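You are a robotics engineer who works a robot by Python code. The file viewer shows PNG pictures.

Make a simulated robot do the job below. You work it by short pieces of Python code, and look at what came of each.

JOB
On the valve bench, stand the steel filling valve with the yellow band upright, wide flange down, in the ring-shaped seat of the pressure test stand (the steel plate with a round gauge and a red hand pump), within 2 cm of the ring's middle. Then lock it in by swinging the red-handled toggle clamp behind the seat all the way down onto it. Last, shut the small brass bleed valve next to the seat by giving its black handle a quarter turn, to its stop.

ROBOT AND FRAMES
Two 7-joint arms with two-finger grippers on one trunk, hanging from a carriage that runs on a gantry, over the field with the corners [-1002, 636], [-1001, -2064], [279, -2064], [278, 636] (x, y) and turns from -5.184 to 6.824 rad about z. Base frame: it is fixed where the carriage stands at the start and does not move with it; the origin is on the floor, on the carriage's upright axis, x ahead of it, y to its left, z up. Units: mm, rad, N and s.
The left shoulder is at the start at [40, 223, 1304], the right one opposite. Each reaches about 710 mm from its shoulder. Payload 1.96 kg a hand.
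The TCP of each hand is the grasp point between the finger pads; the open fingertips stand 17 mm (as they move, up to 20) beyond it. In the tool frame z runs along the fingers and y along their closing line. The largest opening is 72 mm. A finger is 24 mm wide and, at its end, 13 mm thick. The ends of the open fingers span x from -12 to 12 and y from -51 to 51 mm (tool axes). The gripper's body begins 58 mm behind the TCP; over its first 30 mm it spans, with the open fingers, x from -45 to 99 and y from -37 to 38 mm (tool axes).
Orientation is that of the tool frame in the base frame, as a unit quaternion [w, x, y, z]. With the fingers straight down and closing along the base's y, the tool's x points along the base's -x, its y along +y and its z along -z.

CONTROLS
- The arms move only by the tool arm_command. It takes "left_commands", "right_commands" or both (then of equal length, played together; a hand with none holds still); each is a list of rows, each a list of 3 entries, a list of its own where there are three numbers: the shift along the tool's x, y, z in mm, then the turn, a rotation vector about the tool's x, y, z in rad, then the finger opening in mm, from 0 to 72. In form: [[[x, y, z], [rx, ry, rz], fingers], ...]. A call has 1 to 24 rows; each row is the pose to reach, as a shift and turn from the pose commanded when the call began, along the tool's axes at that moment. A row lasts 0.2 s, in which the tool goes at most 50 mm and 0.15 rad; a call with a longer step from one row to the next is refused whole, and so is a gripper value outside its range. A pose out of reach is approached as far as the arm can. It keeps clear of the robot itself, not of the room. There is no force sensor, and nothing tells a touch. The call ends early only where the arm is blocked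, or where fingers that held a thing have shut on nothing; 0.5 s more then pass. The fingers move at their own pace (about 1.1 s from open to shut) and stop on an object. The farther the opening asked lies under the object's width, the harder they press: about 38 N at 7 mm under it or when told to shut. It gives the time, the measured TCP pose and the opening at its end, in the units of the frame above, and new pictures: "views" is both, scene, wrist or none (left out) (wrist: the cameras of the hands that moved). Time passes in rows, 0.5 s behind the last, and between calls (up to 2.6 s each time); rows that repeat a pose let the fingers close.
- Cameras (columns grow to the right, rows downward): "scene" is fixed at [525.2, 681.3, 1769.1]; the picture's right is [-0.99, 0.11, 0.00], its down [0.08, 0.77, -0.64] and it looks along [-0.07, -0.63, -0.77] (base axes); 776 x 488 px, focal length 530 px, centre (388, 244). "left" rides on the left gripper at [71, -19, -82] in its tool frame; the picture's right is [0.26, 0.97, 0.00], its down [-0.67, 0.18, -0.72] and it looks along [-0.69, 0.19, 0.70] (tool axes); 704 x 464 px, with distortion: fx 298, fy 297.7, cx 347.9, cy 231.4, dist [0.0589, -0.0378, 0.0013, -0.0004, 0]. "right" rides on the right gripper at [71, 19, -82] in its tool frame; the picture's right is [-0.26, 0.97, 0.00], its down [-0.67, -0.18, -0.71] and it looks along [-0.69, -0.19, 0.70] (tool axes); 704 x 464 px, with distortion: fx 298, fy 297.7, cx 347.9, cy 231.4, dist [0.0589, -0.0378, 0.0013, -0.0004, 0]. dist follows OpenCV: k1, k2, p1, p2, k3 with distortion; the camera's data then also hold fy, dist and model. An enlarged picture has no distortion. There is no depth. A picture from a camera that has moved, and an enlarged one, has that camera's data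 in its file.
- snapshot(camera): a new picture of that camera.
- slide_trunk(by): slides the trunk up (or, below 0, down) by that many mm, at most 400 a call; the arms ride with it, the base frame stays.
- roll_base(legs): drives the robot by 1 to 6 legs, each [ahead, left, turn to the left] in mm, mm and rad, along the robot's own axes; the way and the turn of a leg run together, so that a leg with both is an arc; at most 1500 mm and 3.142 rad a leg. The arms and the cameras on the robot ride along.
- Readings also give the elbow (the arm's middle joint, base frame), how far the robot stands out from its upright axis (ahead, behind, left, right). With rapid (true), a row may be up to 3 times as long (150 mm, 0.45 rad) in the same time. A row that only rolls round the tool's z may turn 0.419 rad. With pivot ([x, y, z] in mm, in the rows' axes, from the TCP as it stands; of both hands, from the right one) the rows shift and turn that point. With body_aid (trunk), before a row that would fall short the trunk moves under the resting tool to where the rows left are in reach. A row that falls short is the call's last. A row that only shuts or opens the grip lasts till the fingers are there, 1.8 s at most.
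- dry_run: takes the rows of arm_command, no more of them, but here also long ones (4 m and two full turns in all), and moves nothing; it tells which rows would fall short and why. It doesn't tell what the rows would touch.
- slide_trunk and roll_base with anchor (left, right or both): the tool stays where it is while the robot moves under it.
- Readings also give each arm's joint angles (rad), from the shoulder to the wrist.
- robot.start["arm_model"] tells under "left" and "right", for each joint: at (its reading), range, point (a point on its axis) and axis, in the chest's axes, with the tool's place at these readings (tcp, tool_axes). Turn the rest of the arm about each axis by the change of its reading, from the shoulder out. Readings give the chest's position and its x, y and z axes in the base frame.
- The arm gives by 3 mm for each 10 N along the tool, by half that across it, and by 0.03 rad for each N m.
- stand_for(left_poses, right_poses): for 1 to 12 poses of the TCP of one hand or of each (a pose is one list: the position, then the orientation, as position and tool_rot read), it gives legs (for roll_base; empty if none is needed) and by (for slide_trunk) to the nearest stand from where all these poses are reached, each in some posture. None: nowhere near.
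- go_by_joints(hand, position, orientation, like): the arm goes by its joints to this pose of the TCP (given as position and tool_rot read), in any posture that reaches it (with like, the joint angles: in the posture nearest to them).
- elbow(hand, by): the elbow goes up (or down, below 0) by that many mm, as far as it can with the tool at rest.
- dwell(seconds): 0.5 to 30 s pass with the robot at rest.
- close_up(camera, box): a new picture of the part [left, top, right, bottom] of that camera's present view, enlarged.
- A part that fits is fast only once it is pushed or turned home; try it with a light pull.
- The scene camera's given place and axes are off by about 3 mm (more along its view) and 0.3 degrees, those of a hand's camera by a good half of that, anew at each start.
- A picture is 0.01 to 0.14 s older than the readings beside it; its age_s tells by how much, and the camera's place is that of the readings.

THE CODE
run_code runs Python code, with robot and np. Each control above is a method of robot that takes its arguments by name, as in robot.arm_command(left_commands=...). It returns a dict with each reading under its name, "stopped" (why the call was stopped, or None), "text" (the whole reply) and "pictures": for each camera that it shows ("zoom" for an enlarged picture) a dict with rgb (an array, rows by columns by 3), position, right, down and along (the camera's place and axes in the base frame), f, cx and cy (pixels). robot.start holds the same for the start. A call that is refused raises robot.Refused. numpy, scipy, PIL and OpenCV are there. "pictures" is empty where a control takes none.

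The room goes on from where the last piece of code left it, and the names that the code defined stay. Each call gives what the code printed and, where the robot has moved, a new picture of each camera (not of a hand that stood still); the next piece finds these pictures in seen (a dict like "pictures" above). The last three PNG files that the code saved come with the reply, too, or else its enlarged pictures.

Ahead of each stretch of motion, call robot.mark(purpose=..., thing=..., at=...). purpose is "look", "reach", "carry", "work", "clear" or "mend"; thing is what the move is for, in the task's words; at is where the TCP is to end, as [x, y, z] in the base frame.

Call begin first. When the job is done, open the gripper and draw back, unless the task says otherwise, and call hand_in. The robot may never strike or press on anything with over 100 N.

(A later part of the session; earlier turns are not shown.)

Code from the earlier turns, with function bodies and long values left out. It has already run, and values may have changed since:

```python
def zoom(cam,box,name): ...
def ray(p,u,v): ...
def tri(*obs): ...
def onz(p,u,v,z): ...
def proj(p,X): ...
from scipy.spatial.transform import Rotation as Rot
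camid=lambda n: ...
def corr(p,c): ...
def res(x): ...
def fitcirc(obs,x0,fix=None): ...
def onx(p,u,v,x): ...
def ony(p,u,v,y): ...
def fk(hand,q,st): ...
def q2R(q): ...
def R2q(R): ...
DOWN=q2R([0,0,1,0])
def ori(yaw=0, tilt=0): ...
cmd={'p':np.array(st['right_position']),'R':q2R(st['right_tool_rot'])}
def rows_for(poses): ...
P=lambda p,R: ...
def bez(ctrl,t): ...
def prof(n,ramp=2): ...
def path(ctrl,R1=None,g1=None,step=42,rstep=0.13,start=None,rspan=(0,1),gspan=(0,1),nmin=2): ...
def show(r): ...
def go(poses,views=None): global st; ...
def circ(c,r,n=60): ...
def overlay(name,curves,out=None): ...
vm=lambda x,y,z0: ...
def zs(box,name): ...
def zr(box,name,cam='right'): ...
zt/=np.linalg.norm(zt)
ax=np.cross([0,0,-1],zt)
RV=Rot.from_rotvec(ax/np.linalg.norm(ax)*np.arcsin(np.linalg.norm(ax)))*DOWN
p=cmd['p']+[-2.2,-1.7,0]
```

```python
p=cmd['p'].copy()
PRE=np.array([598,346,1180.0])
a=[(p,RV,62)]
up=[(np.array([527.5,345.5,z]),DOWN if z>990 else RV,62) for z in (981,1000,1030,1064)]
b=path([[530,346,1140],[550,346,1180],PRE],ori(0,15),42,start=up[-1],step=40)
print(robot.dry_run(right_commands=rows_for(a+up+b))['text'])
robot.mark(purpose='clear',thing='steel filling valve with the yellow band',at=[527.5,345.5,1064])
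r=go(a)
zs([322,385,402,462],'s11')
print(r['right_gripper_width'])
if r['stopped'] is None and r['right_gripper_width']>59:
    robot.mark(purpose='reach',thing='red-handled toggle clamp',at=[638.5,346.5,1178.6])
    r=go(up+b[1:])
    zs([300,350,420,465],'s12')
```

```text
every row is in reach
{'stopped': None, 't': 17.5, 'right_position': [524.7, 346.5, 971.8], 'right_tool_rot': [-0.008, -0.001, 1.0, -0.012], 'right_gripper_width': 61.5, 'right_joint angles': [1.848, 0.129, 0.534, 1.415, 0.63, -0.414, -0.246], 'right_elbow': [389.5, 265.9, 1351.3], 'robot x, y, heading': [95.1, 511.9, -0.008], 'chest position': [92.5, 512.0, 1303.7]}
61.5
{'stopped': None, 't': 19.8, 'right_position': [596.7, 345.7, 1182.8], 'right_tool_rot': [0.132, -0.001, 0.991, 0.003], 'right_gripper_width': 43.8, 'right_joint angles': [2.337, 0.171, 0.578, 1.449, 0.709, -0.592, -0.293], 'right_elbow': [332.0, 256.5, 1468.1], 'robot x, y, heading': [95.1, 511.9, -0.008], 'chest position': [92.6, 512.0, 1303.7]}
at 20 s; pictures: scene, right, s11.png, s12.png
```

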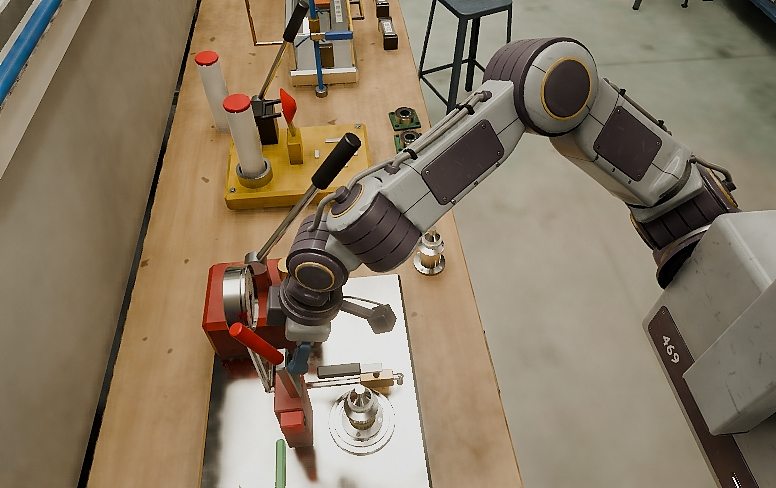

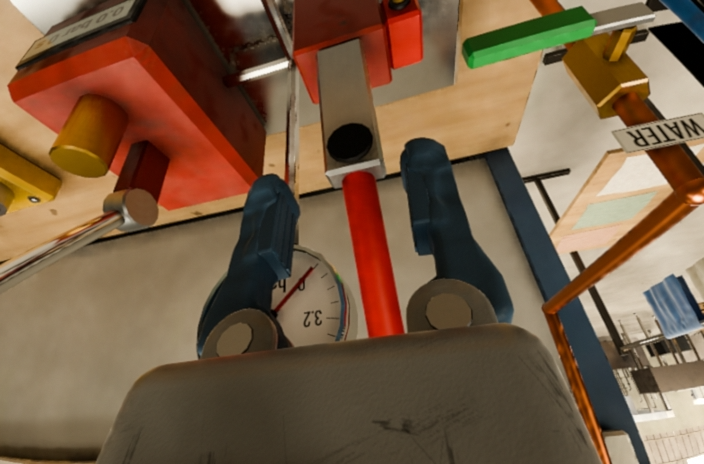

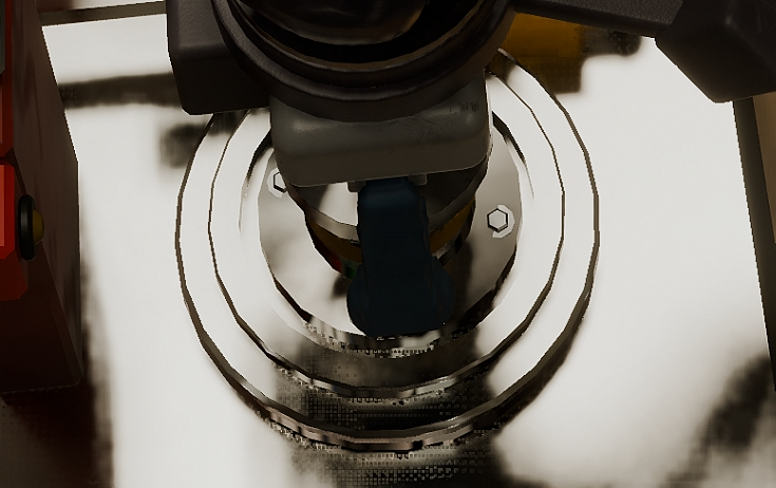

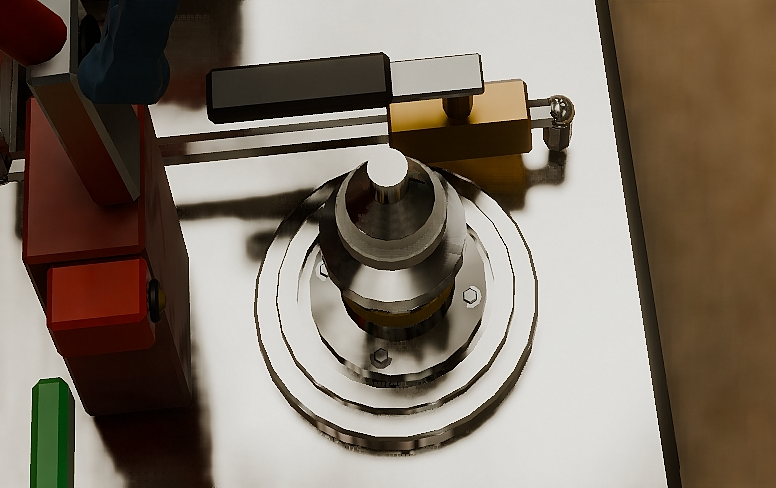

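```python
print('valve top',onz('s12',388,165,1022),'flange',onz('s12',398,286,913))
zr([280,10,440,200],'r11')
zr([260,160,440,350],'r12')
zs([220,300,340,420],'s13')
for n in ('r11','r12'):
    for k,X in dict(pad=[616.2,346.4,1126.5],hb=[631,346.5,1141.3],hub=[658,286.2,1197],needle=[658.7,310.2,1173.1],FR=[620.7,332.8,1140.8],FL=[620.2,360.3,1141],ab=[613.2,360.9,1049.1],hm=[655,346.6,1196]).items():
        print(n,k,proj(n,X).round(0))
```

```text
valve top [ 529.1  345.4 1022. ] flange [529.7 346.  913. ]
r11 pad [[338. 317.]]
r11 hb [[361. 416.]]
r11 hub [[145. 744.]]
r11 needle [[246. 628.]]
r11 FR [[285. 398.]]
r11 FL [[417. 367.]]
r11 ab [[366.  74.]]
r11 hm [[411. 697.]]
r12 pad [[363. -44.]]
r12 hb [[385.  54.]]
r12 hub [[172. 378.]]
r12 needle [[272. 263.]]
r12 FR [[310.  36.]]
r12 FL [[440.   5.]]
r12 ab [[ 390. -284.]]
r12 hm [[435. 331.]]
at 20 s; pictures: r11.png, r12.png, s13.png
```

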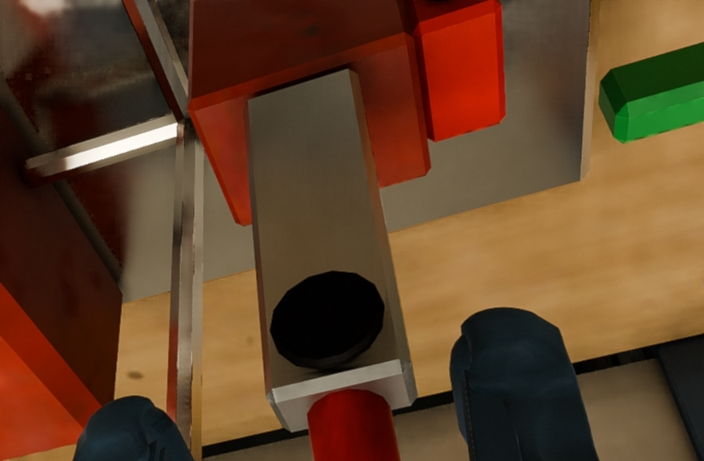

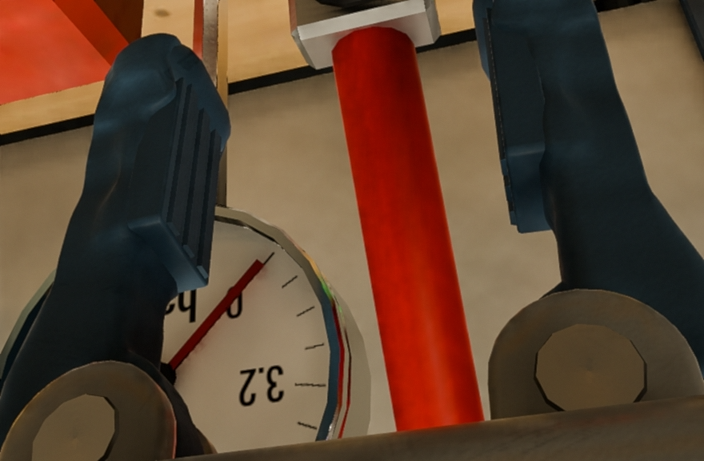

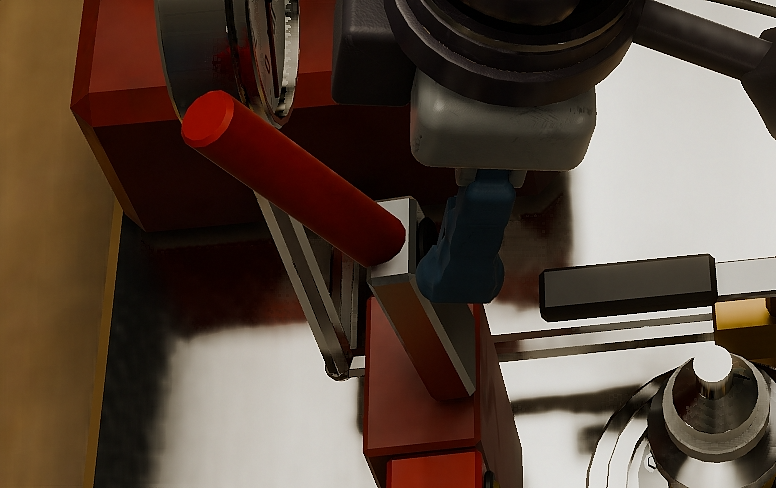

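```python
GC=np.array([637,345.3,1177.5])
ps=path([GC],g1=38,step=16)+[(GC,ori(0,15),0)]
r=go(ps)
zs([220,300,340,420],'s14')
```

```text
{'stopped': None, 't': 22.1, 'right_position': [636.4, 345.9, 1178.7], 'right_tool_rot': [0.135, -0.002, 0.991, 0.003], 'right_gripper_width': 17.8, 'right_joint angles': [2.218, 0.075, 0.515, 1.176, 0.672, -0.703, -0.349], 'right_elbow': [352.9, 281.3, 1440.8], 'robot x, y, heading': [95.1, 511.9, -0.008], 'chest position': [92.5, 513.1, 1304.6]}
at 22 s; pictures: scene, right, s14.png
```

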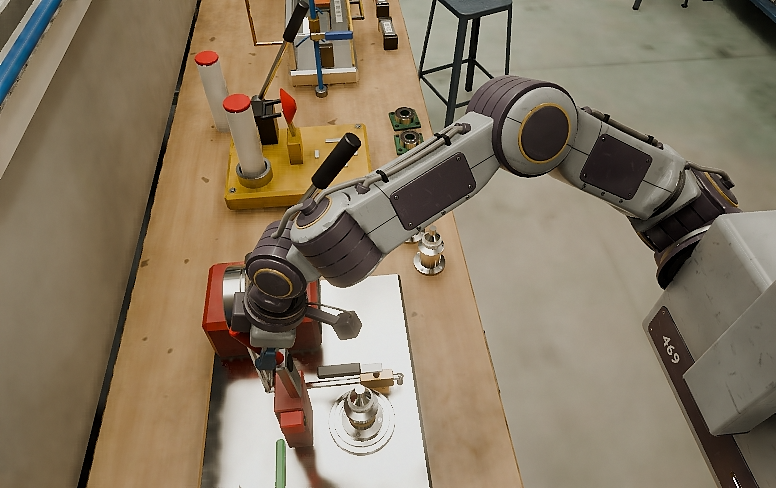

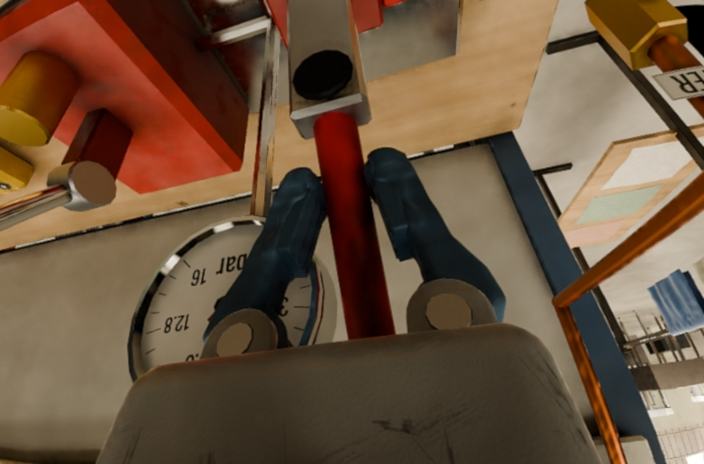

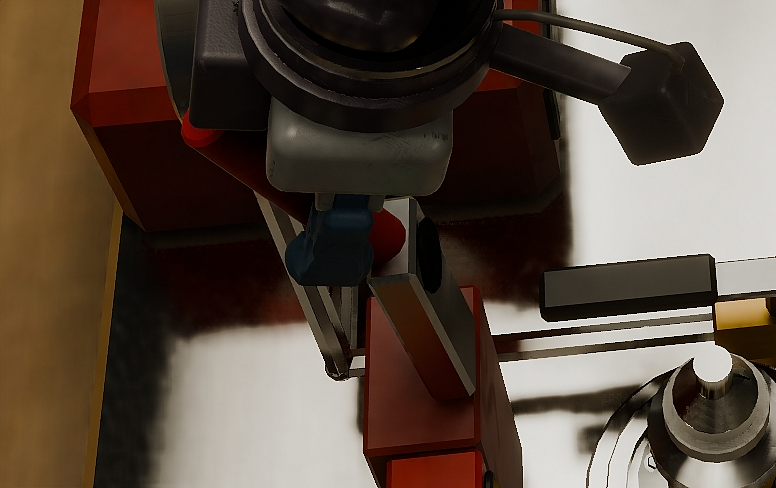

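```python
H=np.array([617.5,345.3,1037.0])
c0=cmd['p']+cmd['R'].apply([0,0,12])
def clamp_pose(th,H=H,c0=c0,g=0):
    c=H+Rot.from_euler('y',-th,degrees=True).apply(c0-H);R=ori(0,15+th*58/95)
    return (c-R.apply([0,0,12]),R,g)
print(robot.dry_run(right_commands=rows_for([clamp_pose(t) for t in np.linspace(8,100,13)]))['text'])
robot.mark(purpose='work',thing='red-handled toggle clamp',at=clamp_pose(95)[0].round(1).tolist())
r=go([clamp_pose(t) for t in 70*prof(12)])
zs([280,320,420,450],'s15')
```

```text
right hand would fall short: row 11, 12, 13 (row 11: joint 2, 5 at its end (1 is at the shoulder); short by 11.0 mm and 0.052 rad; another posture of the arm reaches the last pose; with body_aid the robot looks for a place from which the rows are in reach)
{'stopped': None, 't': 25.1, 'right_position': [495.8, 346.1, 1110.3], 'right_tool_rot': [0.487, 0.004, 0.873, 0.002], 'right_gripper_width': 17.8, 'right_joint angles': [2.215, 0.072, 0.569, 2.368, 1.002, 0.974, 0.628], 'right_elbow': [353.1, 281.6, 1442.2], 'robot x, y, heading': [95.0, 511.8, -0.008], 'chest position': [92.8, 512.2, 1306.2]}
at 25 s; pictures: scene, right, s15.png
```

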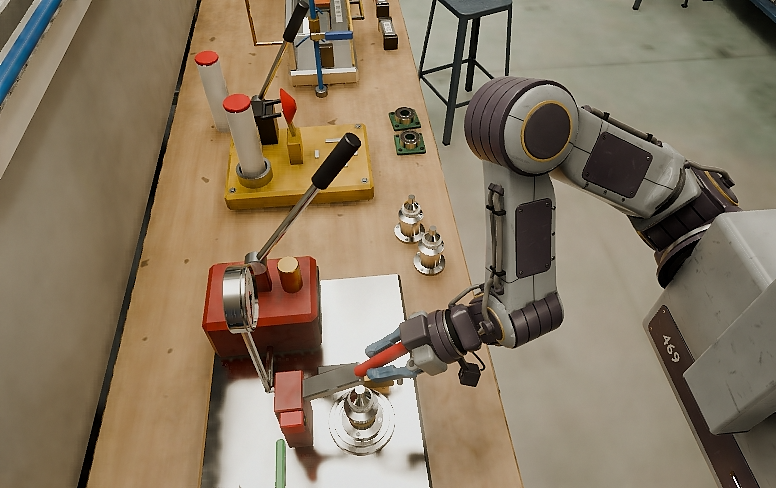

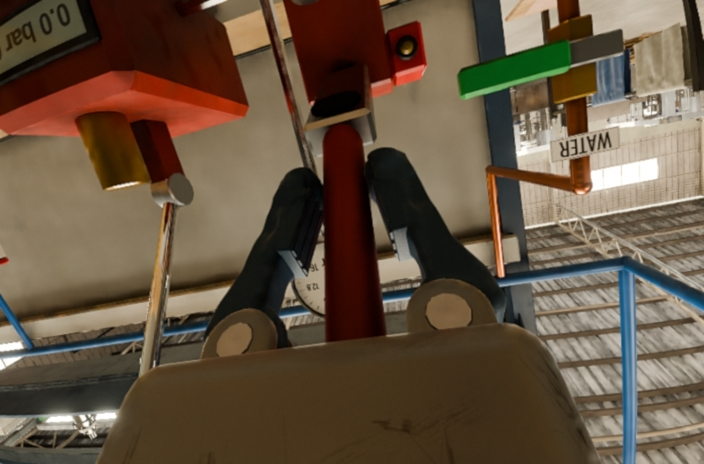

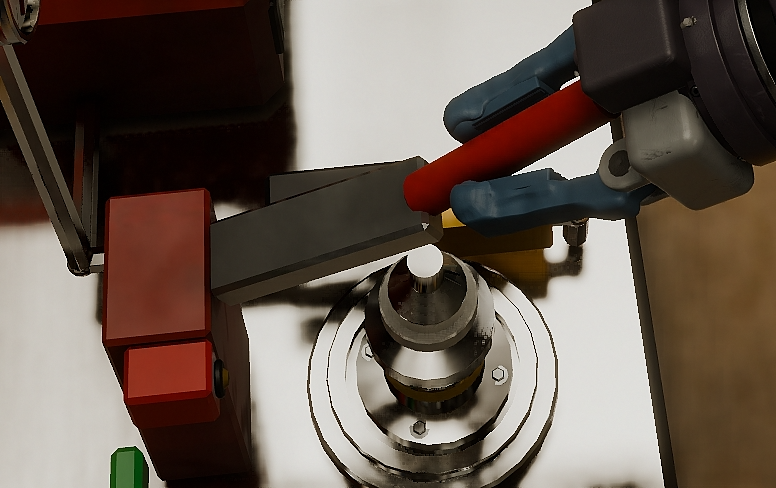

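```python
A1=ony('s15',217,291,359.3);A2=ony('s15',421,223,359.3);B1=ony('s15',229,305,361.3);B2=ony('s15',436,242,361.3)
print('top edge',A1,A2,np.degrees(np.arctan2(A2[2]-A1[2],A1[0]-A2[0])))
print('bottom edge',B1,B2,np.degrees(np.arctan2(B2[2]-B1[2],B1[0]-B2[0])))
print('top edge far',ony('s15',212,224,333.3),ony('s15',415,157,333.3))
a1=ony('s13',471,396,361.3);a2=ony('s13',412,280,361.3);print('before front edge',a1,a2,np.degrees(np.arctan2(a2[2]-a1[2],a1[0]-a2[0])))
th=np.arctan2(a2[2]-a1[2],a1[0]-a2[0])-np.arctan2(B2[2]-B1[2],B1[0]-B2[0])
R2=np.array([[np.cos(th),-np.sin(th)],[np.sin(th),np.cos(th)]])
print('turned',np.degrees(th),'hinge',np.linalg.solve(np.eye(2)-R2,B2[[0,2]]-R2@a2[[0,2]]))
print('cmd',cmd['p'])
def cp2(th,tilt,g=0):
    c=H+Rot.from_euler('y',-th,degrees=True).apply(c0-H);R=ori(0,tilt)
    return (c-R.apply([0,0,12]),R,g)
t70=15+70*58/95
for te in (t70,52,45):
    print(te,robot.dry_run(right_commands=rows_for([cp2(t,t70+(te-t70)*(t-70)/30) for t in np.linspace(73,100,10)]))['text'])
```

```text
top edge [ 608.8  359.3 1043. ] [ 529.2  359.3 1083.6] 27.023866430747237
bottom edge [ 605.3  361.3 1033.7] [ 524.3  361.3 1070.6] 24.49190102823148
top edge far [ 610.   333.3 1046.4] [ 529.5  333.3 1085. ]
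before front edge [ 613.7  361.3 1049.4] [ 620.7  361.3 1140. ] 94.41804896652026
turned 69.92614793828878 hinge [ 622.12477466 1036.36875681]
cmd [ 493.94965288  345.3        1108.73767199]
57.73684210526316 every row is in reach
52 every row is in reach
45 every row is in reach
at 25 s; pictures: scene
```

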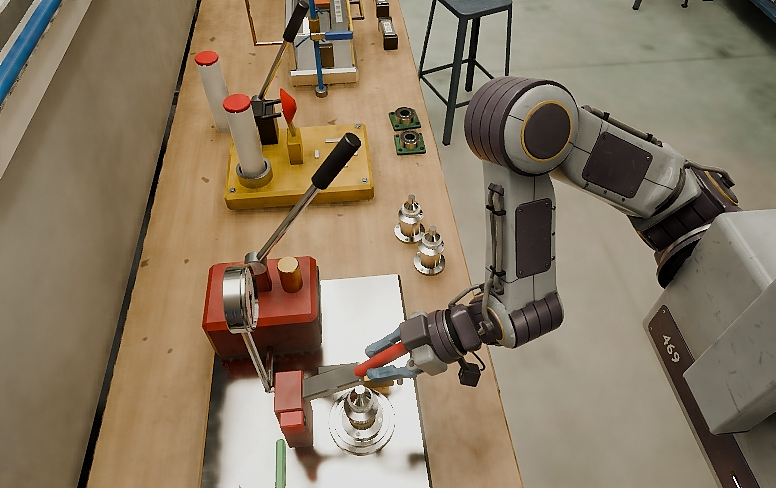

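```python
H2=np.array([620.5,345.3,1036.4]);Rk=cmd['R']
c1=np.array([495.6,345.3,1109.5])+Rk.apply([0,0,12])
def cp3(d,g=0):
    c=H2+Rot.from_euler('y',-d,degrees=True).apply(c1-H2);return (c-Rk.apply([0,0,12]),Rk,g)
robot.mark(purpose='work',thing='red-handled toggle clamp',at=cp3(26)[0].round(1).tolist())
r=go([cp3(d) for d in (3,8,13,17.5,21,23.5,25.5,27)])
print(cmd['p'])
zs([280,340,420,465],'s16')
zr([270,0,450,200],'r16')
```

```text
{'stopped': None, 't': 27.0, 'right_position': [480.1, 346.3, 1056.3], 'right_tool_rot': [0.488, 0.001, 0.873, 0.005], 'right_gripper_width': 17.8, 'right_joint angles': [1.946, -0.127, 0.483, 2.283, 1.292, 1.108, 1.052], 'right_elbow': [379.4, 336.2, 1377.3], 'robot x, y, heading': [95.0, 511.9, -0.008], 'chest position': [91.9, 512.8, 1305.7]}
[ 477.82872319  345.3        1050.13410455]
at 27 s; pictures: scene, right, s16.png, r16.png
```

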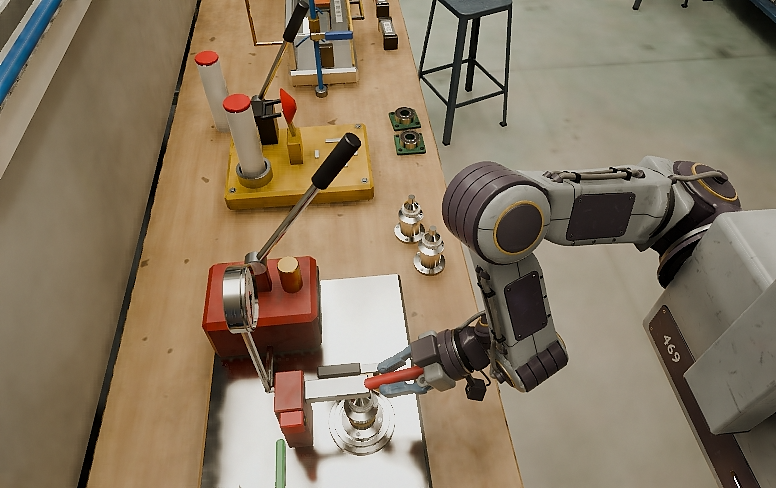

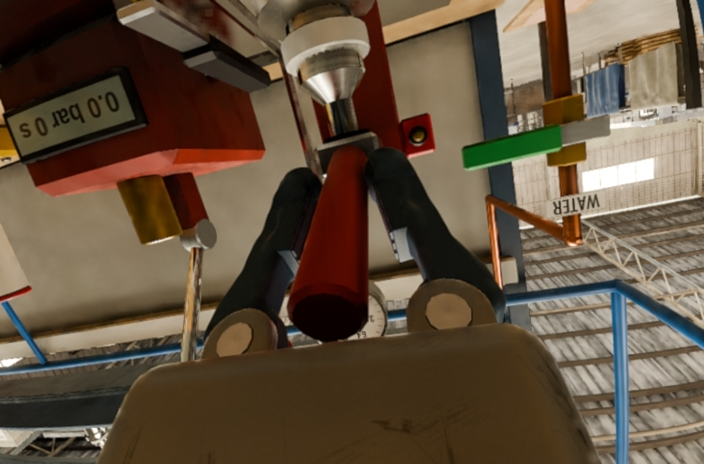

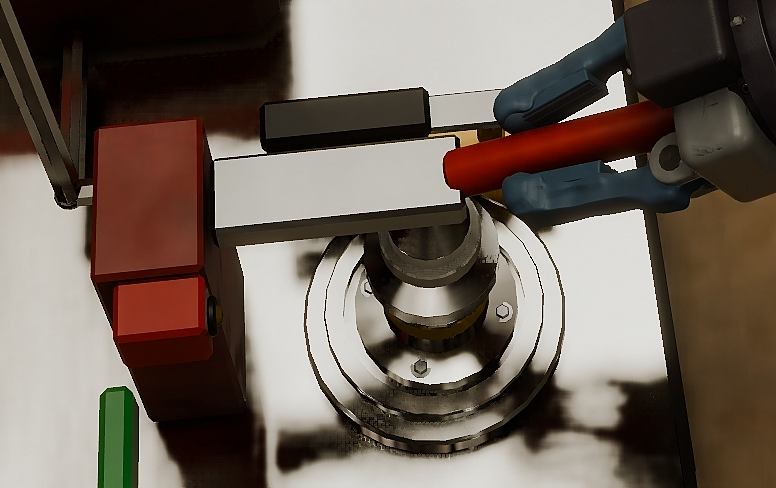

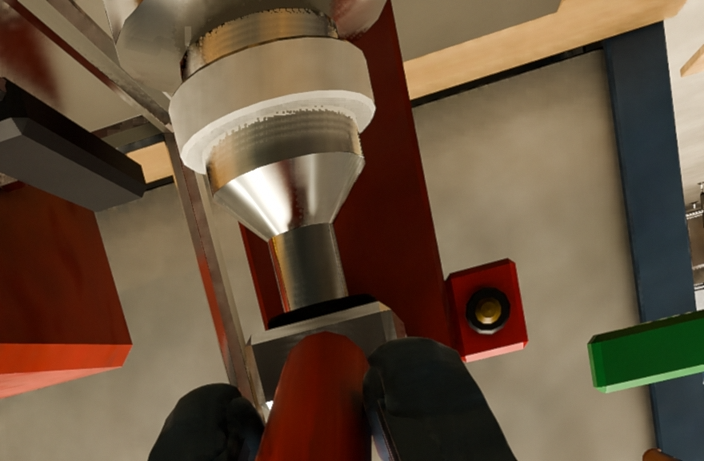

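```python
def armang(n,a,b,y):
    A1=ony(n,*a,y);A2=ony(n,*b,y);print(A1,A2,round(np.degrees(np.arctan2(A2[2]-A1[2],A1[0]-A2[0])),2))
armang('s16',(217,228),(460,204),359.3);armang('s16',(215,161),(454,137),333.3);armang('s16',(222,246),(462,223),361.3)
print('post top edge');armang('s16',(96,276),(200,265),374)
zs([300,365,390,415],'s17')
zr([315,110,385,160],'r17')
print('valve top proj',proj('r17',circ([528.3,345,1022],7,9)).round())
```

```text
[ 606.7  359.3 1039.4] [ 517.2  359.3 1038.4] -0.64
[ 607.1  333.3 1040.4] [ 517.2  333.3 1040.2] -0.13
[ 606.3  361.3 1027.7] [ 517.   361.3 1025.9] -1.15
post top edge
[ 649.9  374.  1042.4] [ 612.6  374.  1042.4] 0.0
valve top proj [[322. 196.]
 [404. 171.]
 [431. 154.]
 [382. 157.]
 [283. 179.]
 [198. 206.]
 [179. 221.]
 [231. 217.]
 [322. 196.]]
at 27 s; pictures: s17.png, r17.png
```

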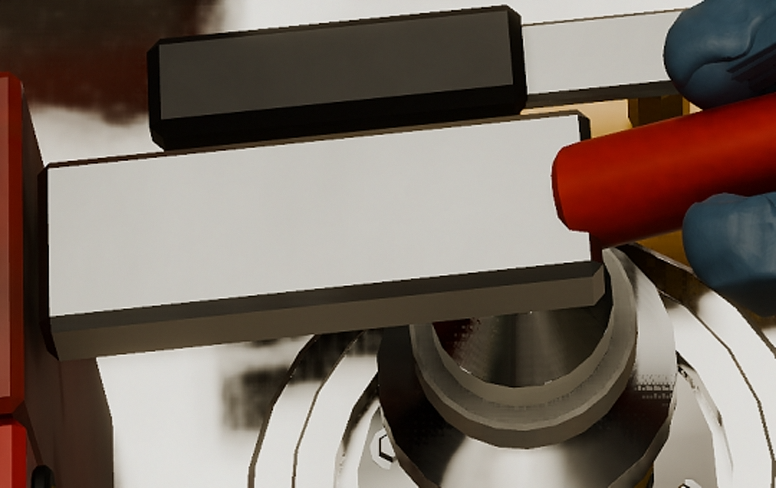

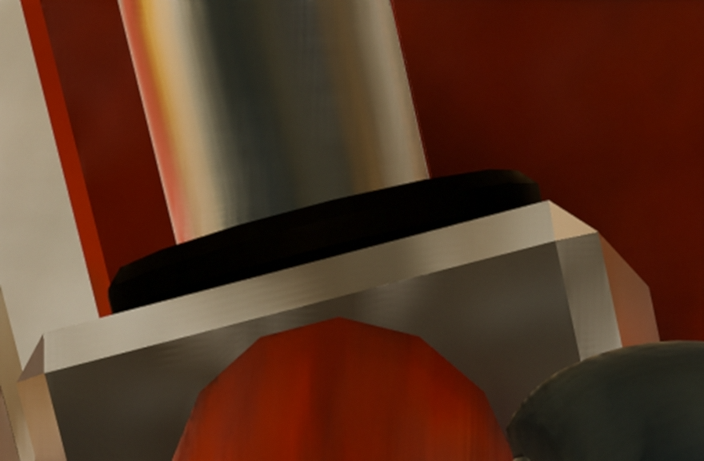

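```python
RB=Rot.from_euler('x',10,degrees=True)*DOWN
print(RB.apply([0,0,1]))
p=np.array([479.5,345.3,1055.0])
a=[(p,Rk,17.8),(p,Rk,42)]
PB=np.array([575,284.5,1020.0])
b=path([[478,345,1130],[530,300,1150],[575,280,1120],PB],RB,42,start=a[-1],step=36,rspan=(0.08,0.8),rstep=0.14)
print(len(b),[q[0].round().tolist() for q in b])
STEM=np.array([499,285,975.])
def bp(d,g=0,G=np.array([575,283.5,975.])):
    Rz=Rot.from_euler('z',-d,degrees=True);return (STEM+Rz.apply(G-STEM),Rz*RB,g)
print(robot.dry_run(right_commands=rows_for(b+[bp(d) for d in (0,30,60,80,95)]))['text'])
# clearance of a coarse hand model against clamp arm, handle, post, gauge
def hand_pts(g):
    P=[]
    for z in np.linspace(-55,19,12):
        yo=np.interp(z,[-55,-40,19],[43,44,g/2+14]);yi=np.interp(z,[-55,-40,-22,19],[14,14,g/2-2,g/2])
        for s in(-1,1):
            for x in(-12,12):P+=[[x,s*yo,z],[x,s*yi,z]]
    for z in(-58,-75,-100):
        P+=[[x,y,z] for x in(-24,0,24) for y in np.linspace(-38,38,5)]+[[-45,y,z] for y in(-22,0,22)]+[[x,y,z-8] for x in(62,80,99) for y in(3,19,36)]
    return np.array(P,float)
def dbox(P,lo,hi):return np.linalg.norm(np.maximum(np.maximum(np.array(lo)-P,P-np.array(hi)),0),axis=1).min()
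def dseg(P,a,b,r):
    a=np.array(a,float);b=np.array(b,float);t=np.clip((P-a)@(b-a)/((b-a)@(b-a)),0,1);return (np.linalg.norm(P-a-np.outer(t,b-a),axis=1)-r).min()
def clear(pose):
    P=pose[1].apply(hand_pts(max(pose[2],20)))+pose[0]
    return dict(arm=dbox(P,[513,330,1024],[612,361,1041]),post=dbox(P,[608,313,894],[653,400,1046]),handle=dseg(P,[515,345,1036],[434,345,1068],9),valve=dseg(P,[529,345,905],[529,345,985],27),gauge=dbox(P,[655,240,1150],[690,330,1242]),pump=dbox(P,[588,55,894],[780,205,1008]))
for q in b+[bp(0,42)]+[bp(d) for d in (0,30,45,60,80,95)]:print(q[0].round(),{k:int(v) for k,v in clear(q).items()})
```

```text
[ 0.          0.17364818 -0.98480775]
13 [[480.0, 345.0, 1062.0], [481.0, 344.0, 1076.0], [486.0, 339.0, 1096.0], [496.0, 331.0, 1112.0], [511.0, 320.0, 1122.0], [528.0, 308.0, 1123.0], [544.0, 298.0, 1116.0], [557.0, 291.0, 1101.0], [566.0, 286.0, 1082.0], [571.0, 284.0, 1062.0], [574.0, 284.0, 1041.0], [575.0, 284.0, 1027.0], [575.0, 284.0, 1020.0]]
every row is in reach
[ 480.  345. 1062.] {'arm': 24, 'post': 107, 'handle': 6, 'valve': 45, 'gauge': 176, 'pump': 146}
[ 481.  344. 1076.] {'arm': 27, 'post': 108, 'handle': 12, 'valve': 55, 'gauge': 169, 'pump': 150}
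[ 486.  339. 1096.] {'arm': 39, 'post': 109, 'handle': 22, 'valve': 70, 'gauge': 157, 'pump': 152}
[ 496.  331. 1112.] {'arm': 51, 'post': 107, 'handle': 37, 'valve': 82, 'gauge': 143, 'pump': 149}
[ 511.  320. 1122.] {'arm': 60, 'post': 101, 'handle': 50, 'valve': 90, 'gauge': 128, 'pump': 142}
[ 528.  308. 1123.] {'arm': 61, 'post': 91, 'handle': 58, 'valve': 91, 'gauge': 113, 'pump': 128}
[ 544.  298. 1116.] {'arm': 55, 'post': 74, 'handle': 57, 'valve': 86, 'gauge': 88, 'pump': 110}
[ 557.  291. 1101.] {'arm': 43, 'post': 54, 'handle': 52, 'valve': 75, 'gauge': 66, 'pump': 90}
[ 566.  286. 1082.] {'arm': 27, 'post': 35, 'handle': 46, 'valve': 62, 'gauge': 50, 'pump': 71}
[ 571.  284. 1062.] {'arm': 11, 'post': 24, 'handle': 42, 'valve': 47, 'gauge': 38, 'pump': 56}
[ 574.  284. 1041.] {'arm': 8, 'post': 21, 'handle': 43, 'valve': 32, 'gauge': 36, 'pump': 47}
[ 575.  284. 1027.] {'arm': 8, 'post': 21, 'handle': 44, 'valve': 23, 'gauge': 40, 'pump': 43}
[ 575.  284. 1020.] {'arm': 8, 'post': 21, 'handle': 43, 'valve': 19, 'gauge': 44, 'pump': 41}
[575. 284. 975.] {'arm': 10, 'post': 9, 'handle': 28, 'valve': 14, 'gauge': 80, 'pump': 28}
[575. 284. 975.] {'arm': 10, 'post': 9, 'handle': 28, 'valve': 18, 'gauge': 80, 'pump': 28}
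[564. 246. 975.] {'arm': 24, 'post': 44, 'handle': 20, 'valve': 48, 'gauge': 89, 'pump': 20}
[552. 230. 975.] {'arm': 19, 'post': 62, 'handle': 19, 'valve': 46, 'gauge': 101, 'pump': 26}
[536. 218. 975.] {'arm': 15, 'post': 81, 'handle': 20, 'valve': 44, 'gauge': 118, 'pump': 26}
[511. 210. 975.] {'arm': 19, 'post': 89, 'handle': 26, 'valve': 43, 'gauge': 145, 'pump': 41}
[491. 209. 975.] {'arm': 23, 'post': 84, 'handle': 27, 'valve': 45, 'gauge': 152, 'pump': 62}
at 27 s; pictures: scene
```

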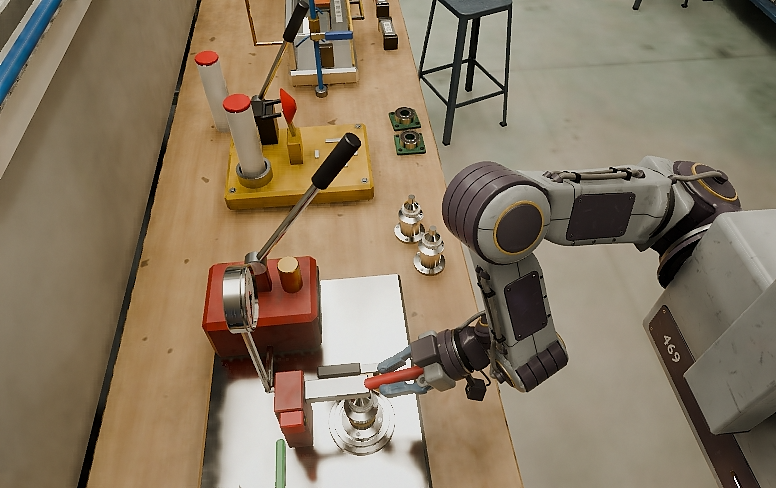

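```python
PB=np.array([571,276,1018.0])
b=path([[478,345,1135],[530,295,1145],[571,262,1115],PB],RB,42,start=a[-1],step=36,rspan=(0.08,0.8),rstep=0.14)
print([int(min(clear(q).values())) for q in b])
robot.mark(purpose='clear',thing='red-handled toggle clamp',at=p.tolist())
r=go([(p,Rk,26),(p,Rk,42)])
if r['stopped'] is None and r['right_gripper_width']>36:
    robot.mark(purpose='reach',thing='black handle of the brass bleed valve',at=[571,283.5,975])
    r=go(b)
    zs([290,330,440,460],'s18')
    zr([230,0,480,230],'r18')
```

```text
[6, 12, 22, 36, 49, 56, 55, 43, 30, 20, 18, 17, 16]
{'stopped': None, 't': 27.9, 'right_position': [480.6, 345.6, 1055.8], 'right_tool_rot': [0.484, 0.003, 0.875, 0.003], 'right_gripper_width': 42.0, 'right_joint angles': [1.965, -0.119, 0.476, 2.283, 1.225, 1.103, 0.991], 'right_elbow': [376.0, 331.7, 1380.5], 'robot x, y, heading': [95.1, 511.8, -0.008], 'chest position': [92.1, 512.8, 1305.2]}
{'stopped': None, 't': 31.0, 'right_position': [572.8, 278.3, 1018.8], 'right_tool_rot': [0.003, -0.001, 0.996, 0.092], 'right_gripper_width': 42.0, 'right_joint angles': [1.948, 0.295, 0.326, 1.286, 0.3, -0.682, -0.347], 'right_elbow': [375.0, 222.5, 1374.5], 'robot x, y, heading': [95.1, 511.9, -0.008], 'chest position': [92.1, 512.9, 1305.3]}
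at 31 s; pictures: scene, right, s18.png, r18.png
```

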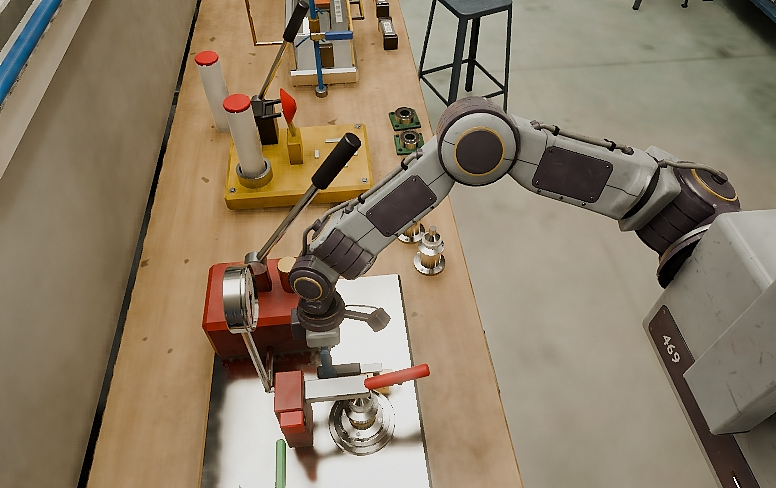

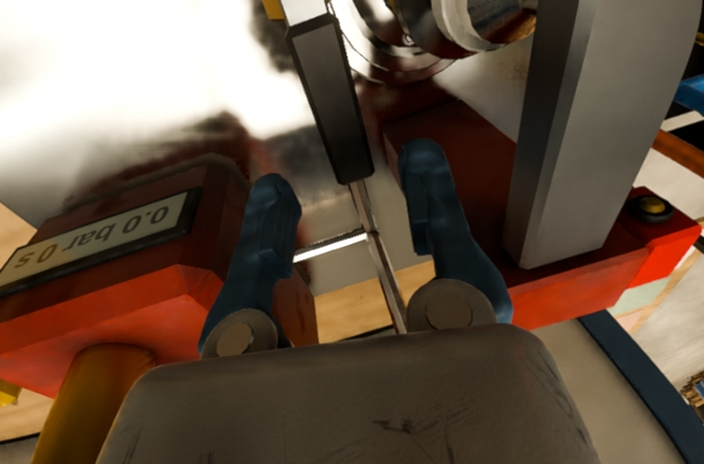

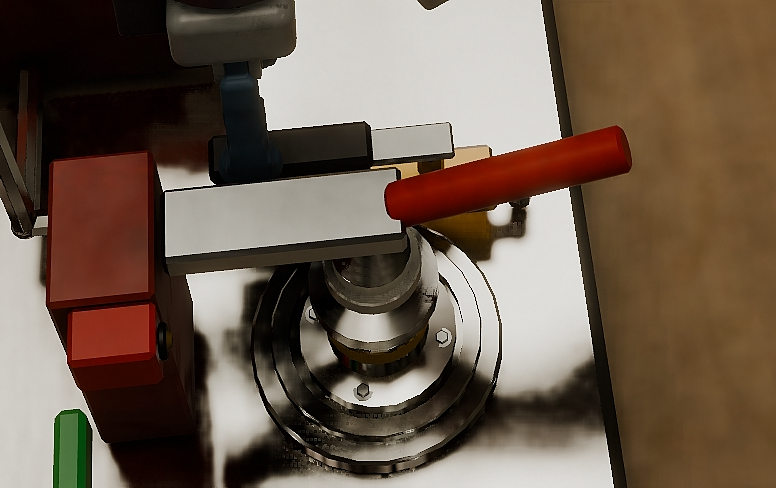

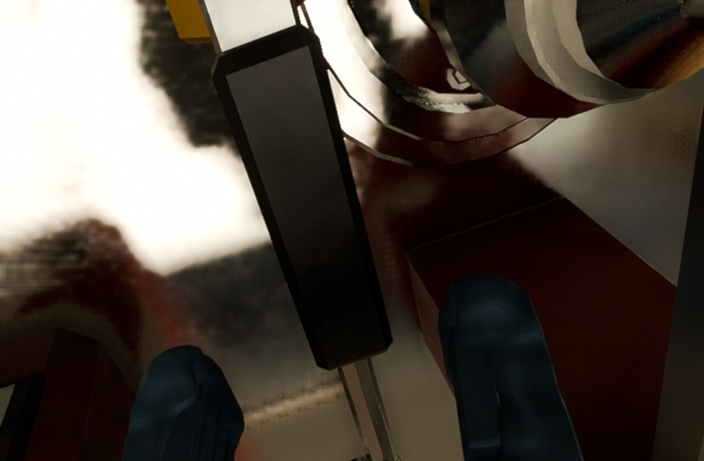

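```python
armang('s18',(167,257),(401,232),359.3)
print(tri(('sb2',385,57),('r18',225,75)),tri(('sb2',386,96),('r18',308,46)))
print(tri(('sb2',204,73),('r18',331,366)),tri(('sb2',205,116),('r18',385,349)))
for uv in [(225,75),(308,46),(331,366),(385,349)]:print(onz('r18',*uv,972.5))
print('stem',tri(('sb2',461,113),('r7b',312,190)),ony('sb2',461,113,286),onz('r7b',305,205,950),onz('sb2',461,105,945))
```

```text
[ 606.8  359.3 1039.3] [ 517.1  359.3 1040. ] 0.45
(array([526.2, 277. , 969.8]), [1.0, 1.0]) (array([526.6, 292.9, 970.2]), [1.4, 1.4])
(array([593.1, 277.8, 971.9]), [1.1, 1.1]) (array([593.9, 293.1, 970. ]), [0.2, 0.2])
[524.7 277.4 972.5]
[524.9 293.1 972.5]
[591.7 278.6 972.5]
[592.  293.  972.5]
stem (array([499.4, 286.8, 943. ]), [2.3, 2.3]) [500.3 286.  936.6] [499.5 284.4 950. ] [500.2 286.8 945. ]
at 31 s; pictures: none, as the robot has not moved
```

```python
zs([300,365,390,415],'s17b')
GB=np.array([571,282,973.5])
r=go(path([GB],step=18)+[(GB,RB,8)])
zs([290,330,440,460],'s19')
```

```text
{'stopped': None, 't': 33.4, 'right_position': [572.3, 285.3, 974.7], 'right_tool_rot': [0.003, -0.001, 0.996, 0.092], 'right_gripper_width': 15.8, 'right_joint angles': [1.81, 0.267, 0.337, 1.196, 0.262, -0.637, -0.337], 'right_elbow': [383.9, 227.7, 1339.6], 'robot x, y, heading': [95.1, 511.9, -0.008], 'chest position': [92.1, 513.2, 1305.3]}
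at 33 s; pictures: scene, right, s17b.png, s19.png
```

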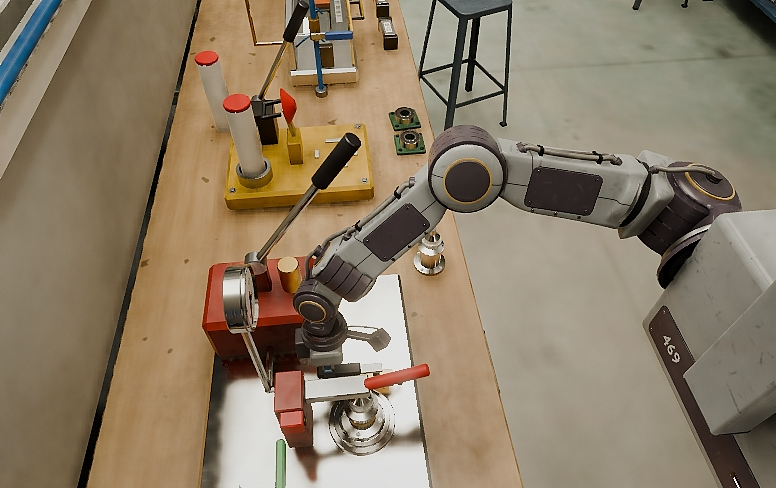

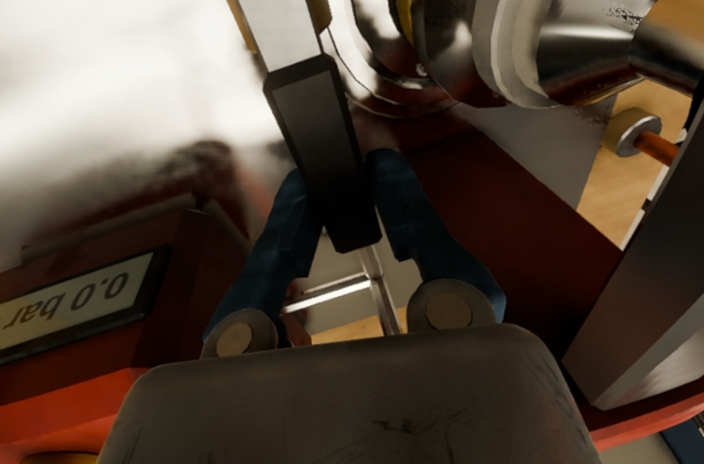

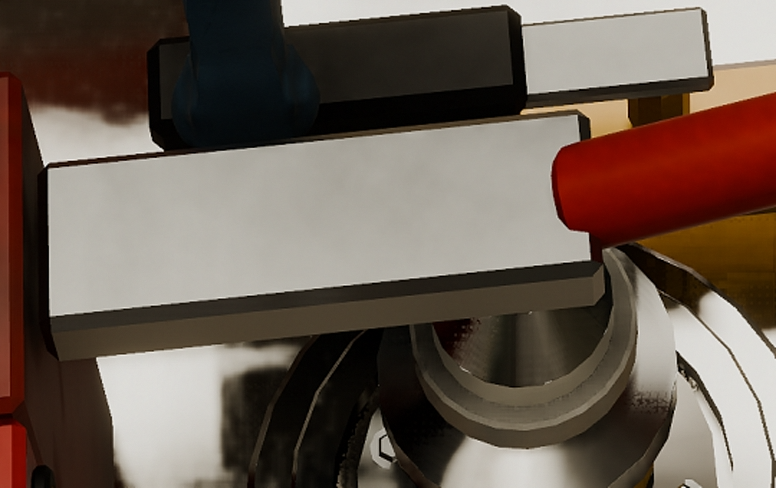

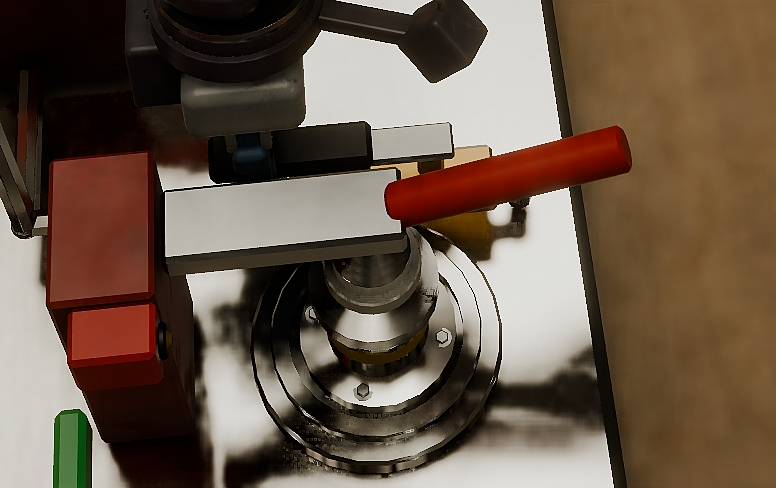

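```python
STEM=np.array([498.5,284,973.5])
ds=[2,5,10,16,23,30,37,44,51,58,65,72,78,83,87,90,92]
ps=[bp(d,8,GB) for d in ds]
print([int(min(clear(q).values())) for q in ps])
d=robot.dry_run(right_commands=rows_for(ps))['text'];print(d)
if d.startswith('every'):
    robot.mark(purpose='work',thing='black handle of the brass bleed valve',at=ps[-1][0].round(1).tolist())
    r=go(ps);print(cmd['p'],R2q(cmd['R']))
    zs([310,310,440,420],'s20')
```

```text
[14, 16, 19, 19, 18, 19, 18, 17, 17, 15, 14, 14, 15, 17, 18, 19, 20]
every row is in reach
{'stopped': None, 't': 37.3, 'right_position': [496.8, 211.5, 972.7], 'right_tool_rot': [0.065, 0.708, 0.7, 0.064], 'right_gripper_width': 14.4, 'right_joint angles': [1.923, 0.707, 0.539, 1.737, 0.644, 0.002, 0.96], 'right_elbow': [331.5, 127.1, 1352.6], 'robot x, y, heading': [95.2, 511.8, -0.008], 'chest position': [91.8, 511.7, 1304.6]}
[493.97100484 211.61396403 973.5       ] [0.06269459458646727, 0.7166024952237392, 0.6920149856363048, 0.0605434662332318]
at 37 s; pictures: scene, right, s20.png
```

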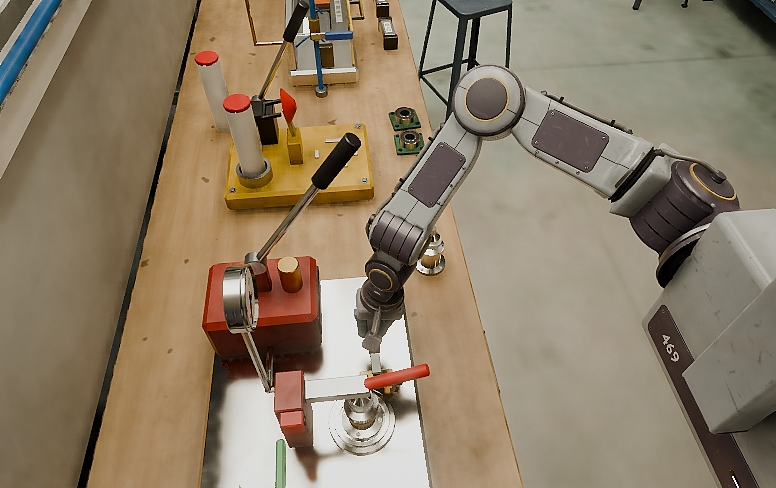

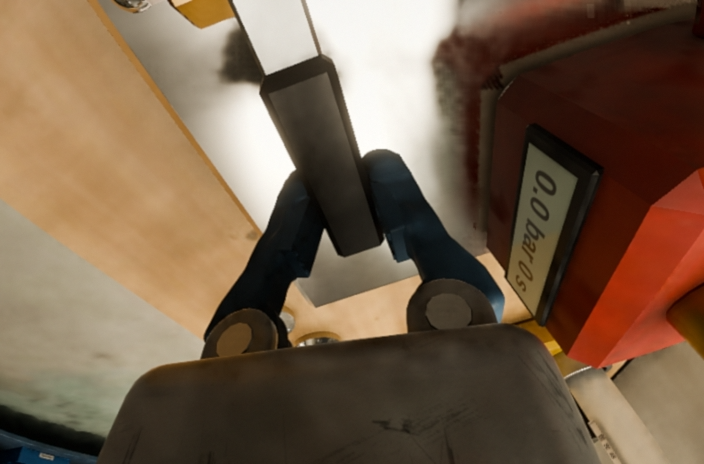

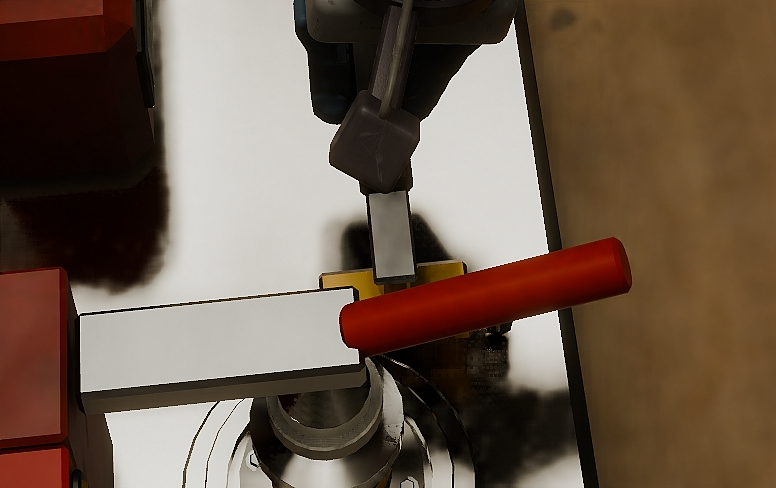

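```python
zr([215,0,465,270],'r21')
zs([360,345,395,380],'s21')
```

```text
at 37 s; pictures: r21.png, s21.png
```

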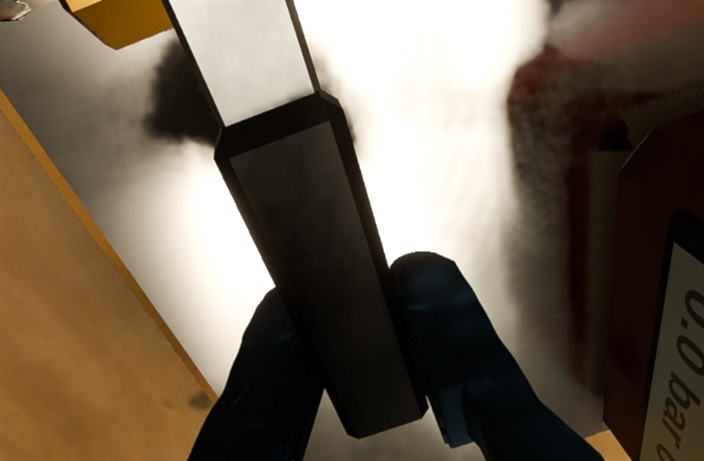

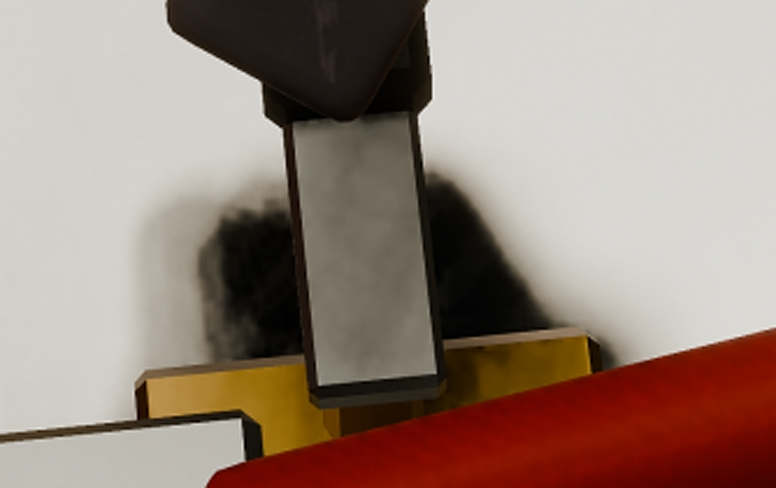

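```python
def ang(n,a,b,z):
    A=(lambda c,d:c+d*(z-c[2])/d[2])(*ray(n,*a));B=(lambda c,d:c+d*(z-c[2])/d[2])(*ray(n,*b));print(n,A.round(1),B.round(1),round(np.degrees(np.arctan2(B[1]-A[1],B[0]-A[0])),2))
ang('s21',(317,387),(293,124),966);ang('s21',(434,375),(408,113),966)
ang('r21',(230,160),(357,435),971);ang('r21',(329,121),(418,416),971)
print('before');ang('s17b',(703,9),(523,26),966);ang('s17b',(708,77),(528,95),966);ang('r18',(225,75),(331,366),971);ang('r18',(308,46),(385,349),971)
ang('s21',(586,335),(146,379),938)
```

```text
s21 [507.2 294.5 966. ] [507.  260.3 966. ] -90.35
s21 [493.5 294.5 966. ] [493.2 260.4 966. ] -90.5
r21 [489.4 257.7 971. ] [489.4 188.9 971. ] -89.96
r21 [505.7 258.  971. ] [505.1 188.5 971. ] -90.49
before
s17b [490.7 278.4 966. ] [525.2 278.2 966. ] -0.35
s17b [491.1 292.5 966. ] [525.4 292.5 966. ] -0.07
r18 [525.  277.4 971. ] [592.7 278.6 971. ] 1.03
r18 [525.1 293.2 971. ] [593.  293.2 971. ] -0.01
s21 [473.5 277.7 938. ] [527.2 277.7 938. ] -0.06
at 37 s; pictures: none, as the robot has not moved
```

```python
p=np.array([496,211.6,973.5]);Rb=bp(90.5,0,GB)[1]
END=np.array([385,215,1140.0])
a=[(p,Rb,24),(p,Rb,46)]
b=path([p+[-14,0,80],[460,212,1125],END],Rb,72,start=a[-1],step=40,gspan=(0.1,0.8))
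print([int(min(clear(q).values())) for q in b])
d=robot.dry_run(right_commands=rows_for(a+b))['text'];print(d)
if d.startswith('every'):
    robot.mark(purpose='clear',thing='black handle of the brass bleed valve',at=END.tolist())
    r=go(a+b)
    zs([300,365,390,415],'s17c')
    zs([265,315,445,465],'s22')
    zs([360,140,480,290],'s23')
```

```text
[24, 32, 52, 75, 99, 121, 122, 123]
every row is in reach
{'stopped': None, 't': 40.2, 'right_position': [384.4, 216.3, 1139.1], 'right_tool_rot': [0.063, 0.705, 0.703, 0.067], 'right_gripper_width': 71.4, 'right_joint angles': [2.763, 1.065, 0.501, 2.428, 1.162, -0.185, 1.152], 'right_elbow': [202.3, 65.5, 1425.6], 'robot x, y, heading': [95.1, 511.9, -0.008], 'chest position': [92.2, 511.9, 1304.2]}
at 40 s; pictures: scene, right, s17c.png, s22.png, s23.png
```

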